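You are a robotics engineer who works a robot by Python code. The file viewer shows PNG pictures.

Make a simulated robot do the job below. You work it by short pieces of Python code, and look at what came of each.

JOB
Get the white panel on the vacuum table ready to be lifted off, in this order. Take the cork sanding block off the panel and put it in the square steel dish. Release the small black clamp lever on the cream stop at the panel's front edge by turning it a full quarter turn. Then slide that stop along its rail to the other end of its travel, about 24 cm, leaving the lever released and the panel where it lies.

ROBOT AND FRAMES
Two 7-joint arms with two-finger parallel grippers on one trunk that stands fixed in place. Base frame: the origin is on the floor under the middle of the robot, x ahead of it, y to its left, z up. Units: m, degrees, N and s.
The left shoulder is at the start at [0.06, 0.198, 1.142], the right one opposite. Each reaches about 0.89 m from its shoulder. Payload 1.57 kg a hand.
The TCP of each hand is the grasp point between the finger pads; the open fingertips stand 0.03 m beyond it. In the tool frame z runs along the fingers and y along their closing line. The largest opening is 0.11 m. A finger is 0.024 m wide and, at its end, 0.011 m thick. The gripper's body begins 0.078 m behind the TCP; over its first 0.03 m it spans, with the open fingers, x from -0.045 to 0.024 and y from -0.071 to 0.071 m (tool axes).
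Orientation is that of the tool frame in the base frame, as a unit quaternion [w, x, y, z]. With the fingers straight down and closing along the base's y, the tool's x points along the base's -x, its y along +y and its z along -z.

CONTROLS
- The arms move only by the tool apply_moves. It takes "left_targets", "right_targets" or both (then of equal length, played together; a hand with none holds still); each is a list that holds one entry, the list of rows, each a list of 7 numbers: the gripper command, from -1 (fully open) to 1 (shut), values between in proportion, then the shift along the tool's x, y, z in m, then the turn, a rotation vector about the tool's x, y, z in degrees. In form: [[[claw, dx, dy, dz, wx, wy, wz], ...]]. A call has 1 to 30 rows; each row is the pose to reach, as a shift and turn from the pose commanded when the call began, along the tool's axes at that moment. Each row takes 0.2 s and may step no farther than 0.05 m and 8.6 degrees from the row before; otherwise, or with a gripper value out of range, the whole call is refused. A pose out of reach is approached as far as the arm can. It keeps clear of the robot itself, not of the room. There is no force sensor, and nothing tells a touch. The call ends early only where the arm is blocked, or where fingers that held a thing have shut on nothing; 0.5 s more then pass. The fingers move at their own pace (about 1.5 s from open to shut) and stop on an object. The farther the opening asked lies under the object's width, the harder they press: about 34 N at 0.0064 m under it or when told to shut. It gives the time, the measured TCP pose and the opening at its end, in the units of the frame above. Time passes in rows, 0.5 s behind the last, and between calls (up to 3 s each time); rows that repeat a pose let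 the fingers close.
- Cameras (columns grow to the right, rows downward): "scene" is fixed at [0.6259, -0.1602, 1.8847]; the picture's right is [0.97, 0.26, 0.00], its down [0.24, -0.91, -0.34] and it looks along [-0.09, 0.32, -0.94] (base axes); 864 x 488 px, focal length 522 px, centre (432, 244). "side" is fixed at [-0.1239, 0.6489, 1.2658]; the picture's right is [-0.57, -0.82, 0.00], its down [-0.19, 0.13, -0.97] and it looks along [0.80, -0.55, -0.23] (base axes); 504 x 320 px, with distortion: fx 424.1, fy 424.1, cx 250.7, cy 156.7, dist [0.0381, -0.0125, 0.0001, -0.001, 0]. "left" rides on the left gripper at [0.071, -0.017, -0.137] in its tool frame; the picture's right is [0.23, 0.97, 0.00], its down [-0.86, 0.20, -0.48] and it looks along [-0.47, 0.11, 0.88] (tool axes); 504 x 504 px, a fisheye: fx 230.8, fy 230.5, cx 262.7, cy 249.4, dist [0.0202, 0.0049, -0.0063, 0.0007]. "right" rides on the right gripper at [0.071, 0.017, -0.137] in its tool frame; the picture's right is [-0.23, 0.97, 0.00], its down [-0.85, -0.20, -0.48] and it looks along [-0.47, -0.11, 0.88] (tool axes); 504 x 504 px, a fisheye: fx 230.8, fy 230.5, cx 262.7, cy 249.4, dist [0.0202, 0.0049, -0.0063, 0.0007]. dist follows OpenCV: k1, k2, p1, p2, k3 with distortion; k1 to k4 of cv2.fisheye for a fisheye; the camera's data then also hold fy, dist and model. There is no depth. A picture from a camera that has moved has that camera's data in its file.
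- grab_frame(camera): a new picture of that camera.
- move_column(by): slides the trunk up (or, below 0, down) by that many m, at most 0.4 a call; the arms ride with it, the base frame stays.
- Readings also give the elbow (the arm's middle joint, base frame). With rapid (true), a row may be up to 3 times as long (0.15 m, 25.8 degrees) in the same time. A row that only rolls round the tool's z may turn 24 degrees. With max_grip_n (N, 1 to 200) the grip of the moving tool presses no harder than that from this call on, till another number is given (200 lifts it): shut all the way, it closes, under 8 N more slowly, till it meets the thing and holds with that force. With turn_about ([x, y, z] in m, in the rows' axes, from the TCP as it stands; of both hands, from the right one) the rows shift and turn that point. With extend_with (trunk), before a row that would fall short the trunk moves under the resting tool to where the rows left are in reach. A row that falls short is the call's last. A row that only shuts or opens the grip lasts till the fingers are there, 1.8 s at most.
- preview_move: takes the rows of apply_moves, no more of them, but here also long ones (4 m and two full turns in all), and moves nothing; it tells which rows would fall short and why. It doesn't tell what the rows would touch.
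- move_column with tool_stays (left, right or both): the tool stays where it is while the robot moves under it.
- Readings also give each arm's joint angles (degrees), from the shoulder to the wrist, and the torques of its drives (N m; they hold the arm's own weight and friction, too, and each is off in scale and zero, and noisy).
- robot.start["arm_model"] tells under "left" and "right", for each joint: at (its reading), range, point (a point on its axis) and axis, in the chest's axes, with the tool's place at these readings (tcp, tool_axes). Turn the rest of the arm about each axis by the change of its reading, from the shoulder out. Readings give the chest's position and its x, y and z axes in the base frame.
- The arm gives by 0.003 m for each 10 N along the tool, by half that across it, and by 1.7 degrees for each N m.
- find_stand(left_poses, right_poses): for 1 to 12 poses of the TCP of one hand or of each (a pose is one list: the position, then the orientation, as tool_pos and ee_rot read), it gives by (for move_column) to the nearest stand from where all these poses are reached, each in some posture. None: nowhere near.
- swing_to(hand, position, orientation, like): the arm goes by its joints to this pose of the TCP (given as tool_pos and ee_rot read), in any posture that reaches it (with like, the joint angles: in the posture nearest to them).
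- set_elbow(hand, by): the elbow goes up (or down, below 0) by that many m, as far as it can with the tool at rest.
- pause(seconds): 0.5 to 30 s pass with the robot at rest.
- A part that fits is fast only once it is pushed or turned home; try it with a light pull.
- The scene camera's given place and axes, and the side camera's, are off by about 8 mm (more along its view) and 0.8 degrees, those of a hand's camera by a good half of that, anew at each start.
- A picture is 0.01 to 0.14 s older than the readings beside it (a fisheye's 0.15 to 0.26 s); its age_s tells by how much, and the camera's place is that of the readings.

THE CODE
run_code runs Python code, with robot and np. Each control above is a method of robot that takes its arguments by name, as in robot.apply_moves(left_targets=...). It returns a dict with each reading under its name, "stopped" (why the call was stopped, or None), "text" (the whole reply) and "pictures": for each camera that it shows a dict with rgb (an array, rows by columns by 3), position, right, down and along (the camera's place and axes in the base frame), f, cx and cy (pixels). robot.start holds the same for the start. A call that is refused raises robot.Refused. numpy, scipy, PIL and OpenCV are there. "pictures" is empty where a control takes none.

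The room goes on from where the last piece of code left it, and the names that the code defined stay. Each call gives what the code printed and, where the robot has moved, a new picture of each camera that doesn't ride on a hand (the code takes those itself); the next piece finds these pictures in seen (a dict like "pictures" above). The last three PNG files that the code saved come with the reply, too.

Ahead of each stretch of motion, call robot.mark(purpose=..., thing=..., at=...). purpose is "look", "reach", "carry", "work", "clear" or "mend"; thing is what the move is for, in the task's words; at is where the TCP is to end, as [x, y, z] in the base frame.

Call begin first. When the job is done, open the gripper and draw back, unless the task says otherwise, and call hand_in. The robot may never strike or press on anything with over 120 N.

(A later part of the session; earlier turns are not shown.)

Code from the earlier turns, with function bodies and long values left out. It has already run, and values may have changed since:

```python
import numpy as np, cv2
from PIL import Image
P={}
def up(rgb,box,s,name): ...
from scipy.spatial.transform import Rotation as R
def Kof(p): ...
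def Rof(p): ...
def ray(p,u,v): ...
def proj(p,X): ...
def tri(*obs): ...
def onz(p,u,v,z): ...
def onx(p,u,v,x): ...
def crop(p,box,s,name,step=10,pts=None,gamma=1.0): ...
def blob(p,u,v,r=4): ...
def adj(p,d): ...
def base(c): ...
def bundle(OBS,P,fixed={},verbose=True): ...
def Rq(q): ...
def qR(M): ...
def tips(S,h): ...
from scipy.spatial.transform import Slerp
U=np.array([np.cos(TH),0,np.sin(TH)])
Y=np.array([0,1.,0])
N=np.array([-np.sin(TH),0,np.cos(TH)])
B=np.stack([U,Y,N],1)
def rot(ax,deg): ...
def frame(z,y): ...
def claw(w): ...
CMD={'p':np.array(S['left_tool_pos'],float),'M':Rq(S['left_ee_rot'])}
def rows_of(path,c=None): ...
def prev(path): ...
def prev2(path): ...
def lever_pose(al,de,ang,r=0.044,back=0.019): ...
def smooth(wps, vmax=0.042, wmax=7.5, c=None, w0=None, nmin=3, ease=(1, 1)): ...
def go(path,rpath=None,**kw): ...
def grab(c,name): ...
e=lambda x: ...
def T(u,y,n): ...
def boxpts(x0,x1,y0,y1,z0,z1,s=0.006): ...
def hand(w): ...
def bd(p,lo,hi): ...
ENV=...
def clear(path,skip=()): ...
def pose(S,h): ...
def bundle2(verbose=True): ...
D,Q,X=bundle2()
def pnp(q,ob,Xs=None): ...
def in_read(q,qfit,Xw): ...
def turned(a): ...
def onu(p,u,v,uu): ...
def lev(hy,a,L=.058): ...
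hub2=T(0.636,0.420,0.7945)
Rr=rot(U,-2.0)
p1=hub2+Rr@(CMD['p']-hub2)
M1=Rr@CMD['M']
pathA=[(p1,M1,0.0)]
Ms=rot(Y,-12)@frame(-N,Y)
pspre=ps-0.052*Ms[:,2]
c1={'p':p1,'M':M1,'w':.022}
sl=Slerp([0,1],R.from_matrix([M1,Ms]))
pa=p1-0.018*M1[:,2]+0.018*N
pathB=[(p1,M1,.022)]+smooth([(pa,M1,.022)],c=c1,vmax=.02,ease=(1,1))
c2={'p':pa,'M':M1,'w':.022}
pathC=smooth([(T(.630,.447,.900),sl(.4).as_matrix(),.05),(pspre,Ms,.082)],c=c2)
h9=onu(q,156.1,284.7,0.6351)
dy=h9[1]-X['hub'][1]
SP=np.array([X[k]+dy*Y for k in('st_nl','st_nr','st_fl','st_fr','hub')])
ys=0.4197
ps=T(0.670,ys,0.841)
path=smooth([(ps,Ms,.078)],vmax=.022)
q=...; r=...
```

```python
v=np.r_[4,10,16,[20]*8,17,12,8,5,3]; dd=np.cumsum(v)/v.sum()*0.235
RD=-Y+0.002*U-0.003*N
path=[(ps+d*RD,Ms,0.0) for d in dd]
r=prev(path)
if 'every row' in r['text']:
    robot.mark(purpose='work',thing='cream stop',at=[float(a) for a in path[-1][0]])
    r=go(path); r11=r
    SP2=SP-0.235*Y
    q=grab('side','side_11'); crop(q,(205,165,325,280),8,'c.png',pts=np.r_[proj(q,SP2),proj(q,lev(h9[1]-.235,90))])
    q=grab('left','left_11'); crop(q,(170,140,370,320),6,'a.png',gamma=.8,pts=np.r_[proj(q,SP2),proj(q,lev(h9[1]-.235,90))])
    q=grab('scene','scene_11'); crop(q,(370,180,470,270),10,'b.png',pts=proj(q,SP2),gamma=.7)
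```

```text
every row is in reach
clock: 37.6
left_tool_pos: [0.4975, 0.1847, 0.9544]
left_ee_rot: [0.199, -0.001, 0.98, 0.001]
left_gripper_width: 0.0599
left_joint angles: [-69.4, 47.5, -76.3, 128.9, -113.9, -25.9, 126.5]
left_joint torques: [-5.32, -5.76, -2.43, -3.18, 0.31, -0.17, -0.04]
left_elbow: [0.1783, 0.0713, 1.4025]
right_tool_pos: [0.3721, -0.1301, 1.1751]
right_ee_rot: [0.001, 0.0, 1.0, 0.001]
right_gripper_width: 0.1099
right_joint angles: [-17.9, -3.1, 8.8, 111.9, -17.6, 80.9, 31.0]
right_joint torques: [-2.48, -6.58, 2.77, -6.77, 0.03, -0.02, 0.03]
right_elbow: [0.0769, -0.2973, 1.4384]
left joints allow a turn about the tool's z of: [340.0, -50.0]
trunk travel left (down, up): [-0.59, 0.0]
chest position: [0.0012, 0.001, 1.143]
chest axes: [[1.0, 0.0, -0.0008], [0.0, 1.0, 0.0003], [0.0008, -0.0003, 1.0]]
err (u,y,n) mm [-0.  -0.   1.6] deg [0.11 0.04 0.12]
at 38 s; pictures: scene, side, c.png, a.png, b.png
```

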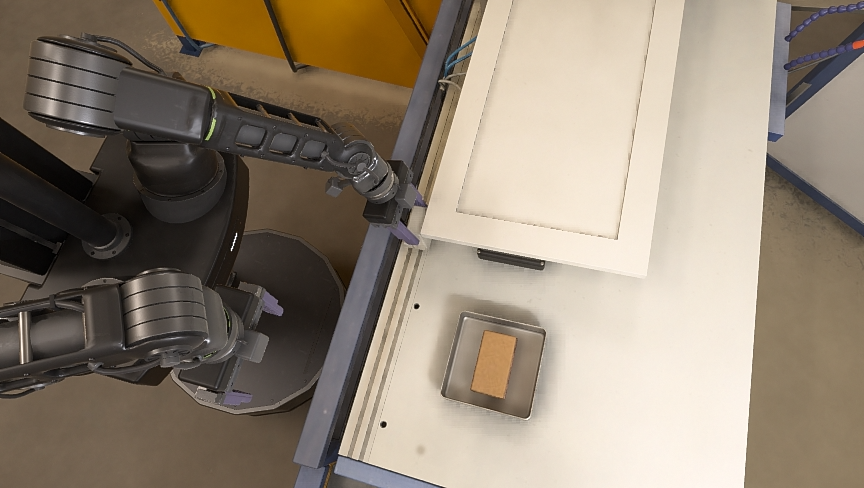

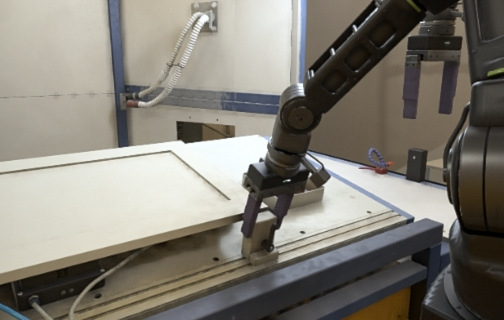

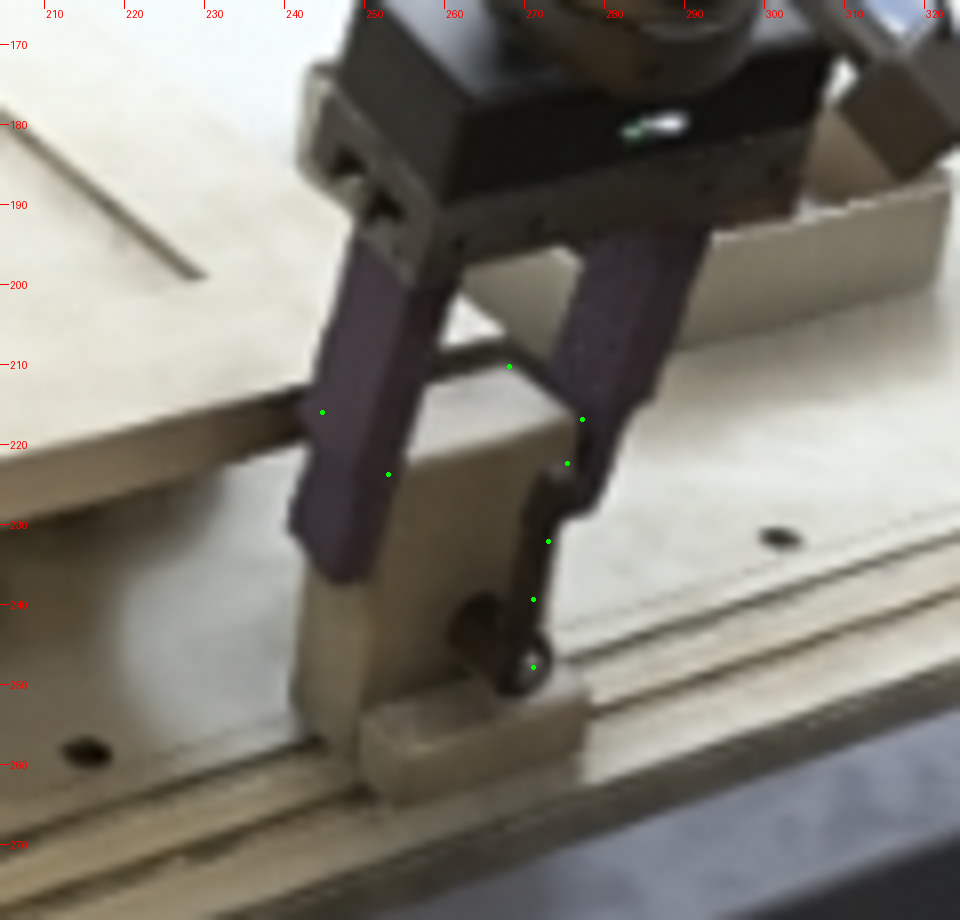

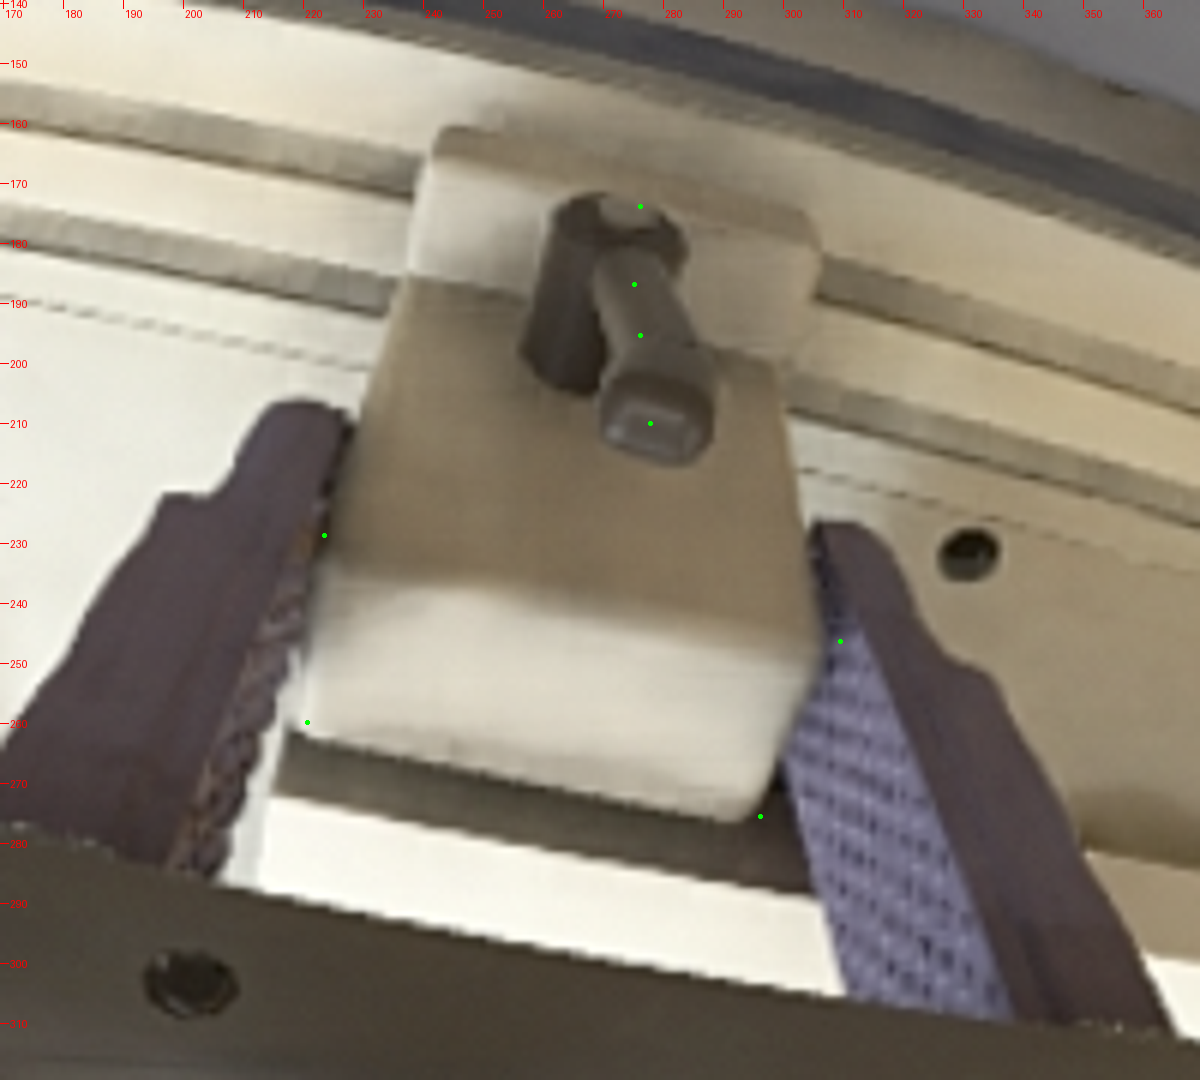

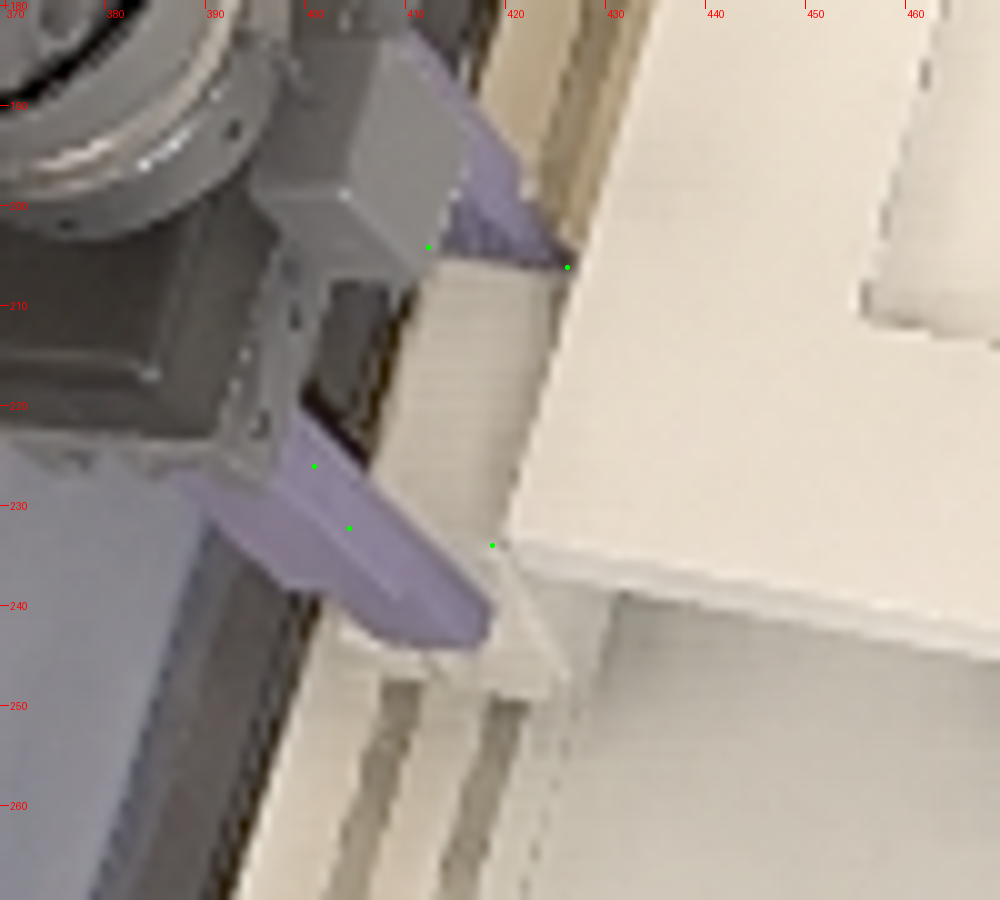

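```python
hb0=blob(P['left_11'],331,232,7)
pc=CMD['p'].copy()
path=[(pc+d*RD,Ms,0.0) for d in(0.0025,0.005)]
robot.mark(purpose='work',thing='cream stop',at=[float(a) for a in path[-1][0]])
r=go(path); r12=r
q=grab('left','left_12'); crop(q,(170,140,370,320),6,'a.png',gamma=.8)
print(hb0,blob(P['left_12'],333,232.5,8))
q=grab('side','side_12'); crop(q,(205,165,325,280),8,'c.png',pts=np.r_[proj(q,SP2),proj(q,lev(h9[1]-.235,90))])
print('px per mm',(proj(Q['left_11'],X['hB']+.001*Y)-proj(Q['left_11'],X['hB'])))
```

```text
clock: 38.3
left_tool_pos: [0.4975, 0.1846, 0.9544]
left_ee_rot: [0.199, -0.001, 0.98, 0.001]
left_gripper_width: 0.06
left_joint angles: [-69.6, 47.6, -76.3, 128.9, -113.9, -25.9, 126.6]
left_joint torques: [-9.52, -6.64, 1.97, -3.75, 0.86, -1.38, 0.03]
left_elbow: [0.1743, 0.0755, 1.4024]
right_tool_pos: [0.3717, -0.1306, 1.1749]
right_ee_rot: [0.001, 0.0, 1.0, 0.001]
right_gripper_width: 0.1099
right_joint angles: [-17.9, -3.1, 8.8, 111.9, -17.6, 80.9, 31.0]
right_joint torques: [-2.23, -6.36, 2.5, -6.75, -0.04, 0.02, 0.05]
right_elbow: [0.0769, -0.2973, 1.4384]
left joints allow a turn about the tool's z of: [340.0, -50.0]
trunk travel left (down, up): [-0.59, 0.0]
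chest position: [0.0003, 0.0017, 1.1427]
chest axes: [[1.0, 0.0005, -0.0009], [-0.0005, 1.0, -0.0006], [0.0009, 0.0006, 1.0]]
err (u,y,n) mm [-0.   4.9  1.7] deg [0.11 0.04 0.12]
(np.float64(331.0254882057681), np.float64(231.71791624372574)) (np.float64(332.4858198778632), np.float64(232.15085278365186))
px per mm [[0.78370427 0.20652211]]
at 38 s; pictures: scene, side, a.png, c.png
```

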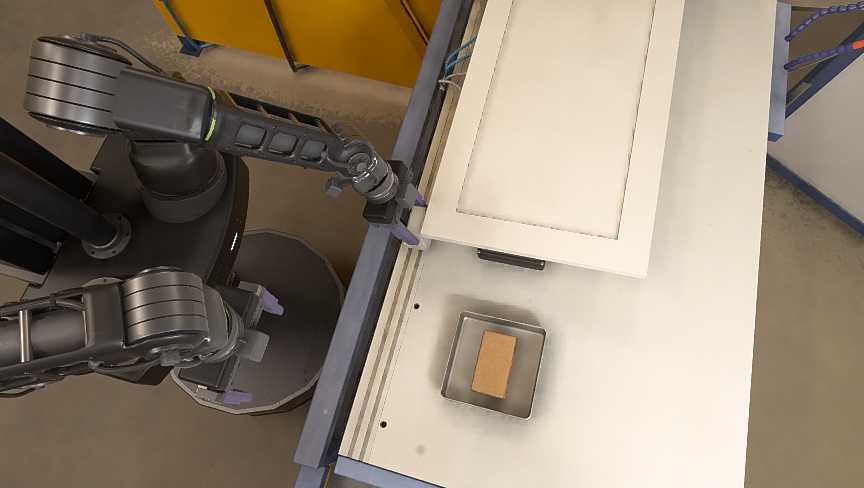

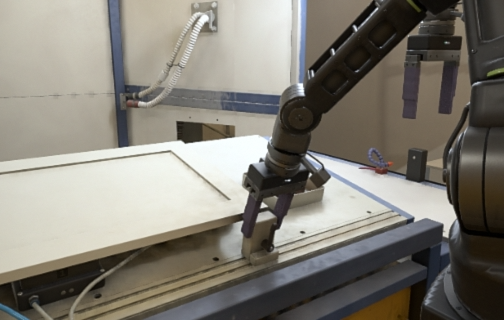

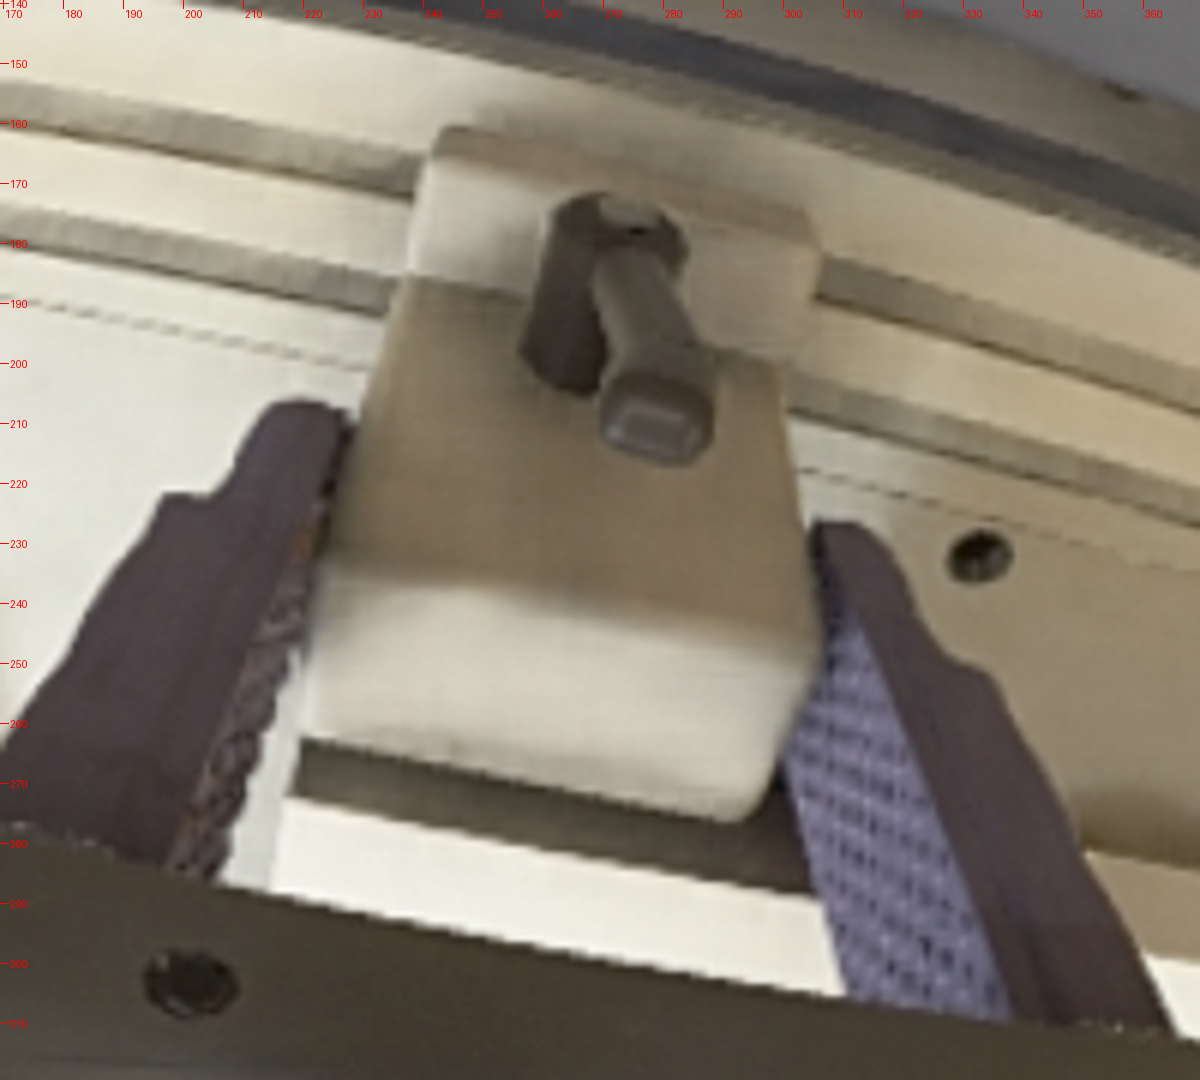

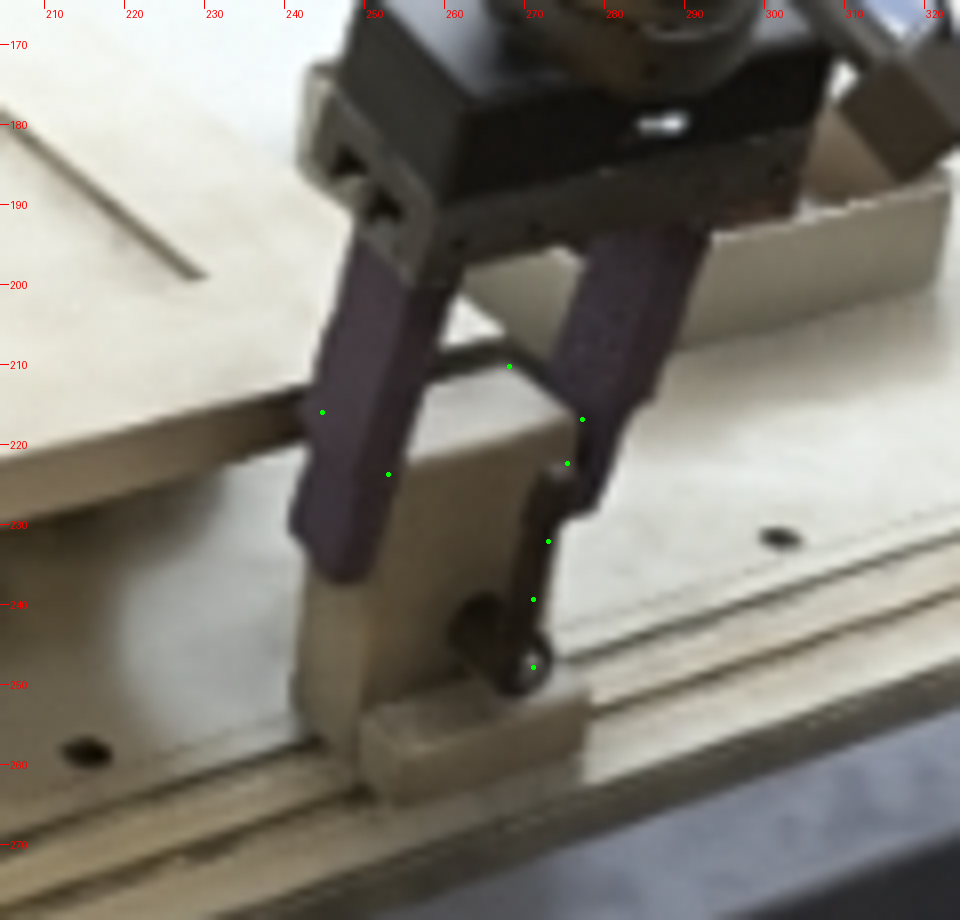

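```python
pc=CMD['p'].copy()
pe=pc-0.13*Ms[:,2]+0.02*N+0.02*Y
path=[(pc,Ms,.09)]+smooth([(pc-0.05*Ms[:,2]+0.004*Y,Ms,.10),(pe,Ms,.11)],vmax=.035,w0=.09)
r=prev(path)
if 'every row' in r['text']:
    robot.mark(purpose='clear',thing='cream stop',at=[float(a) for a in pe])
    r=go(path)
    q=grab('side','side_13'); crop(q,(205,155,335,280),8,'c.png',pts=np.r_[proj(q,SP2),proj(q,lev(h9[1]-.235,90))])
    q=grab('left','left_13'); crop(q,(170,110,370,290),6,'a.png',gamma=.8,pts=np.r_[proj(q,SP2),proj(q,lev(h9[1]-.235,90))])
    q=grab('scene','scene_13')
    d=np.abs(np.asarray(q['rgb'],float)-np.asarray(P['scene']['rgb'],float)).mean(2)
    Image.fromarray(np.clip(d*5,0,255).astype(np.uint8)).save('b.png')
```

```text
every row is in reach
clock: 41.0
left_tool_pos: [0.4423, 0.1984, 1.0929]
left_ee_rot: [0.2, -0.001, 0.98, 0.002]
left_gripper_width: 0.1088
left_joint angles: [-97.7, 52.2, -111.9, 130.6, -133.3, -49.6, 139.9]
left_joint torques: [-3.5, -2.0, -5.19, -6.06, 0.2, 0.28, 0.08]
left_elbow: [0.0636, 0.0422, 1.4122]
right_tool_pos: [0.372, -0.13, 1.174]
right_ee_rot: [0.001, 0.0, 1.0, 0.001]
right_gripper_width: 0.1099
right_joint angles: [-17.9, -3.1, 8.9, 111.9, -17.6, 80.9, 31.0]
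right_joint torques: [-2.61, -6.57, 2.67, -6.63, 0.0, -0.04, 0.03]
right_elbow: [0.0769, -0.2973, 1.4384]
left joints allow a turn about the tool's z of: [330.0, -50.0]
trunk travel left (down, up): [-0.59, 0.0]
chest position: [0.0012, 0.0, 1.1421]
chest axes: [[1.0, 0.0, -0.0009], [0.0, 1.0, 0.0004], [0.0009, -0.0004, 1.0]]
err (u,y,n) mm [-0.7 -1.3  1. ] deg [ 0.23 -0.07  0.12]
at 41 s; pictures: scene, side, c.png, a.png, b.png
```

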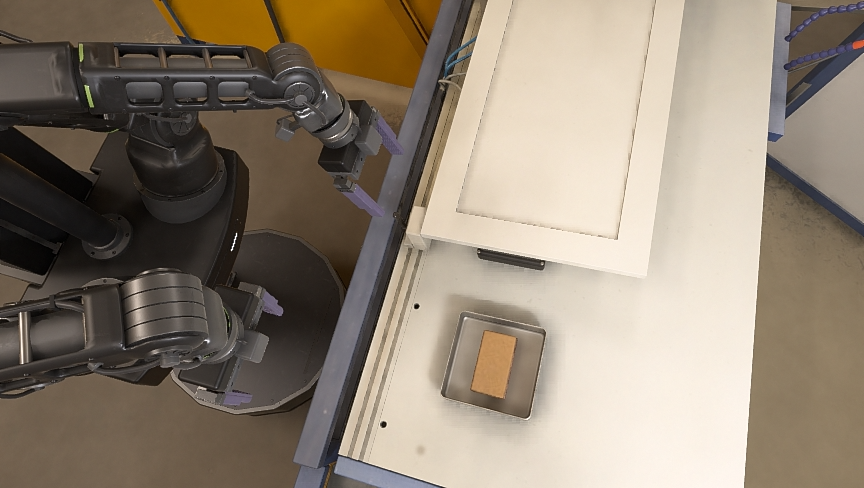

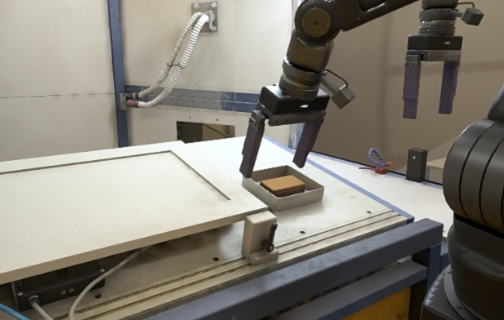

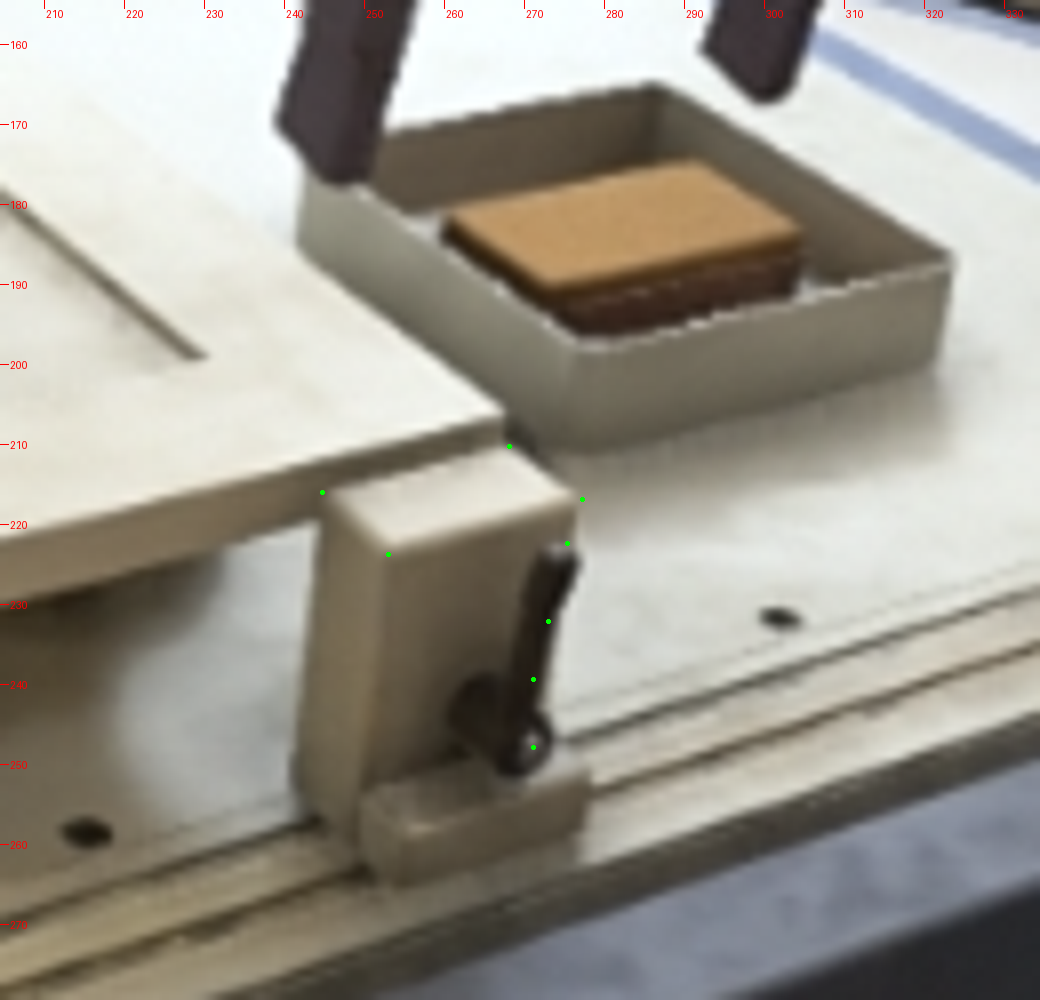

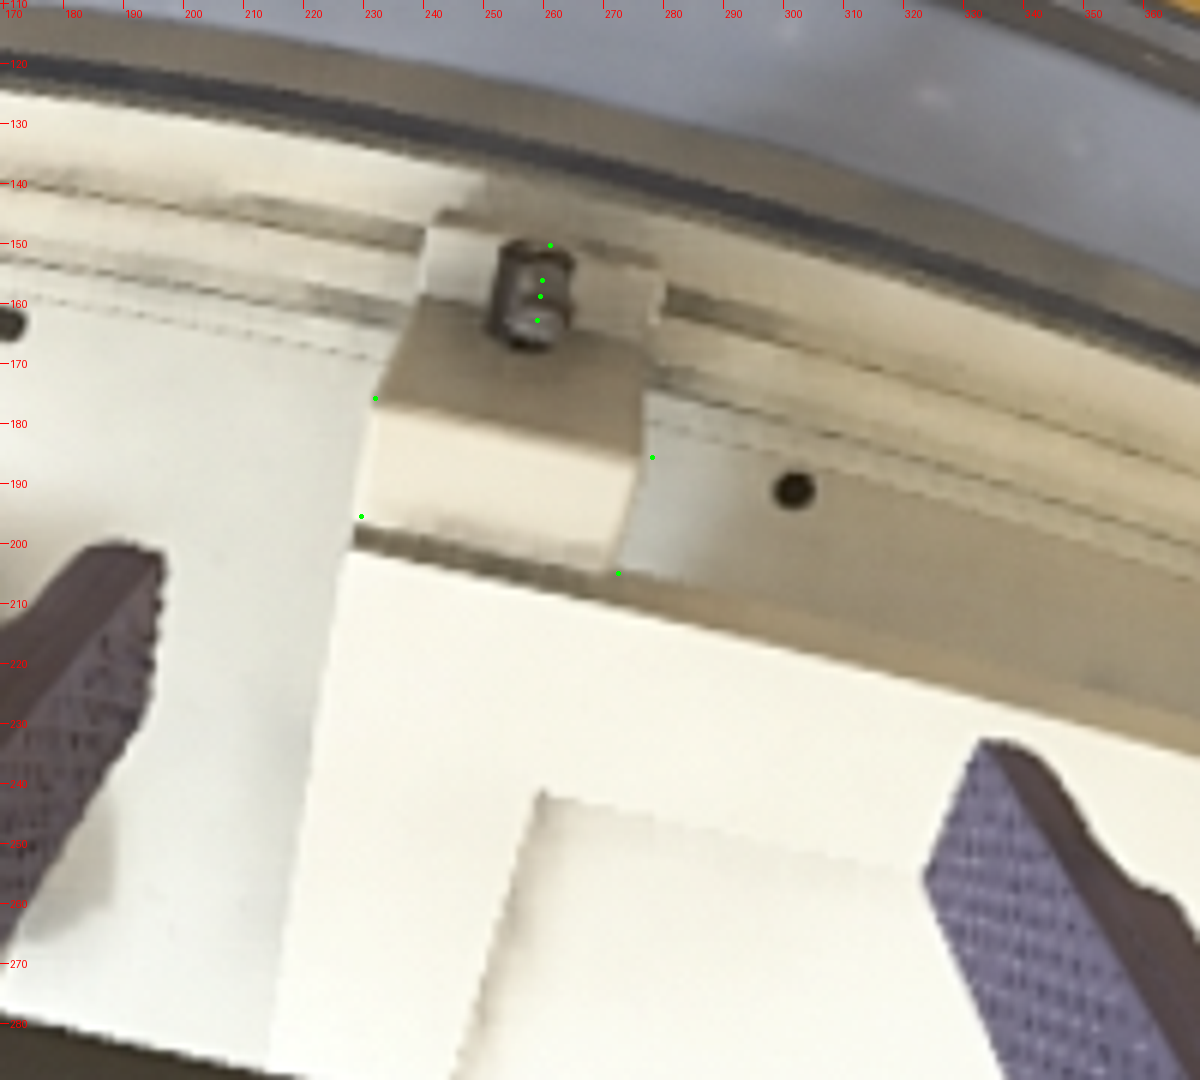

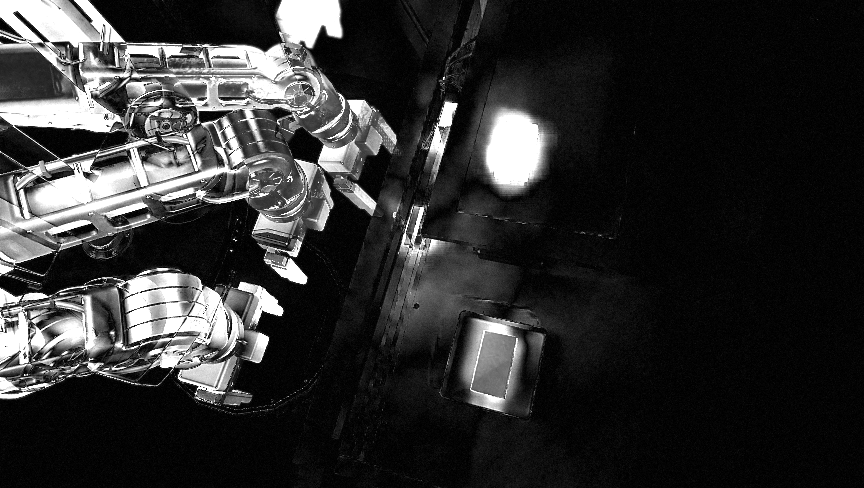

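Request:
hand_in()

```text
Handed in.
```

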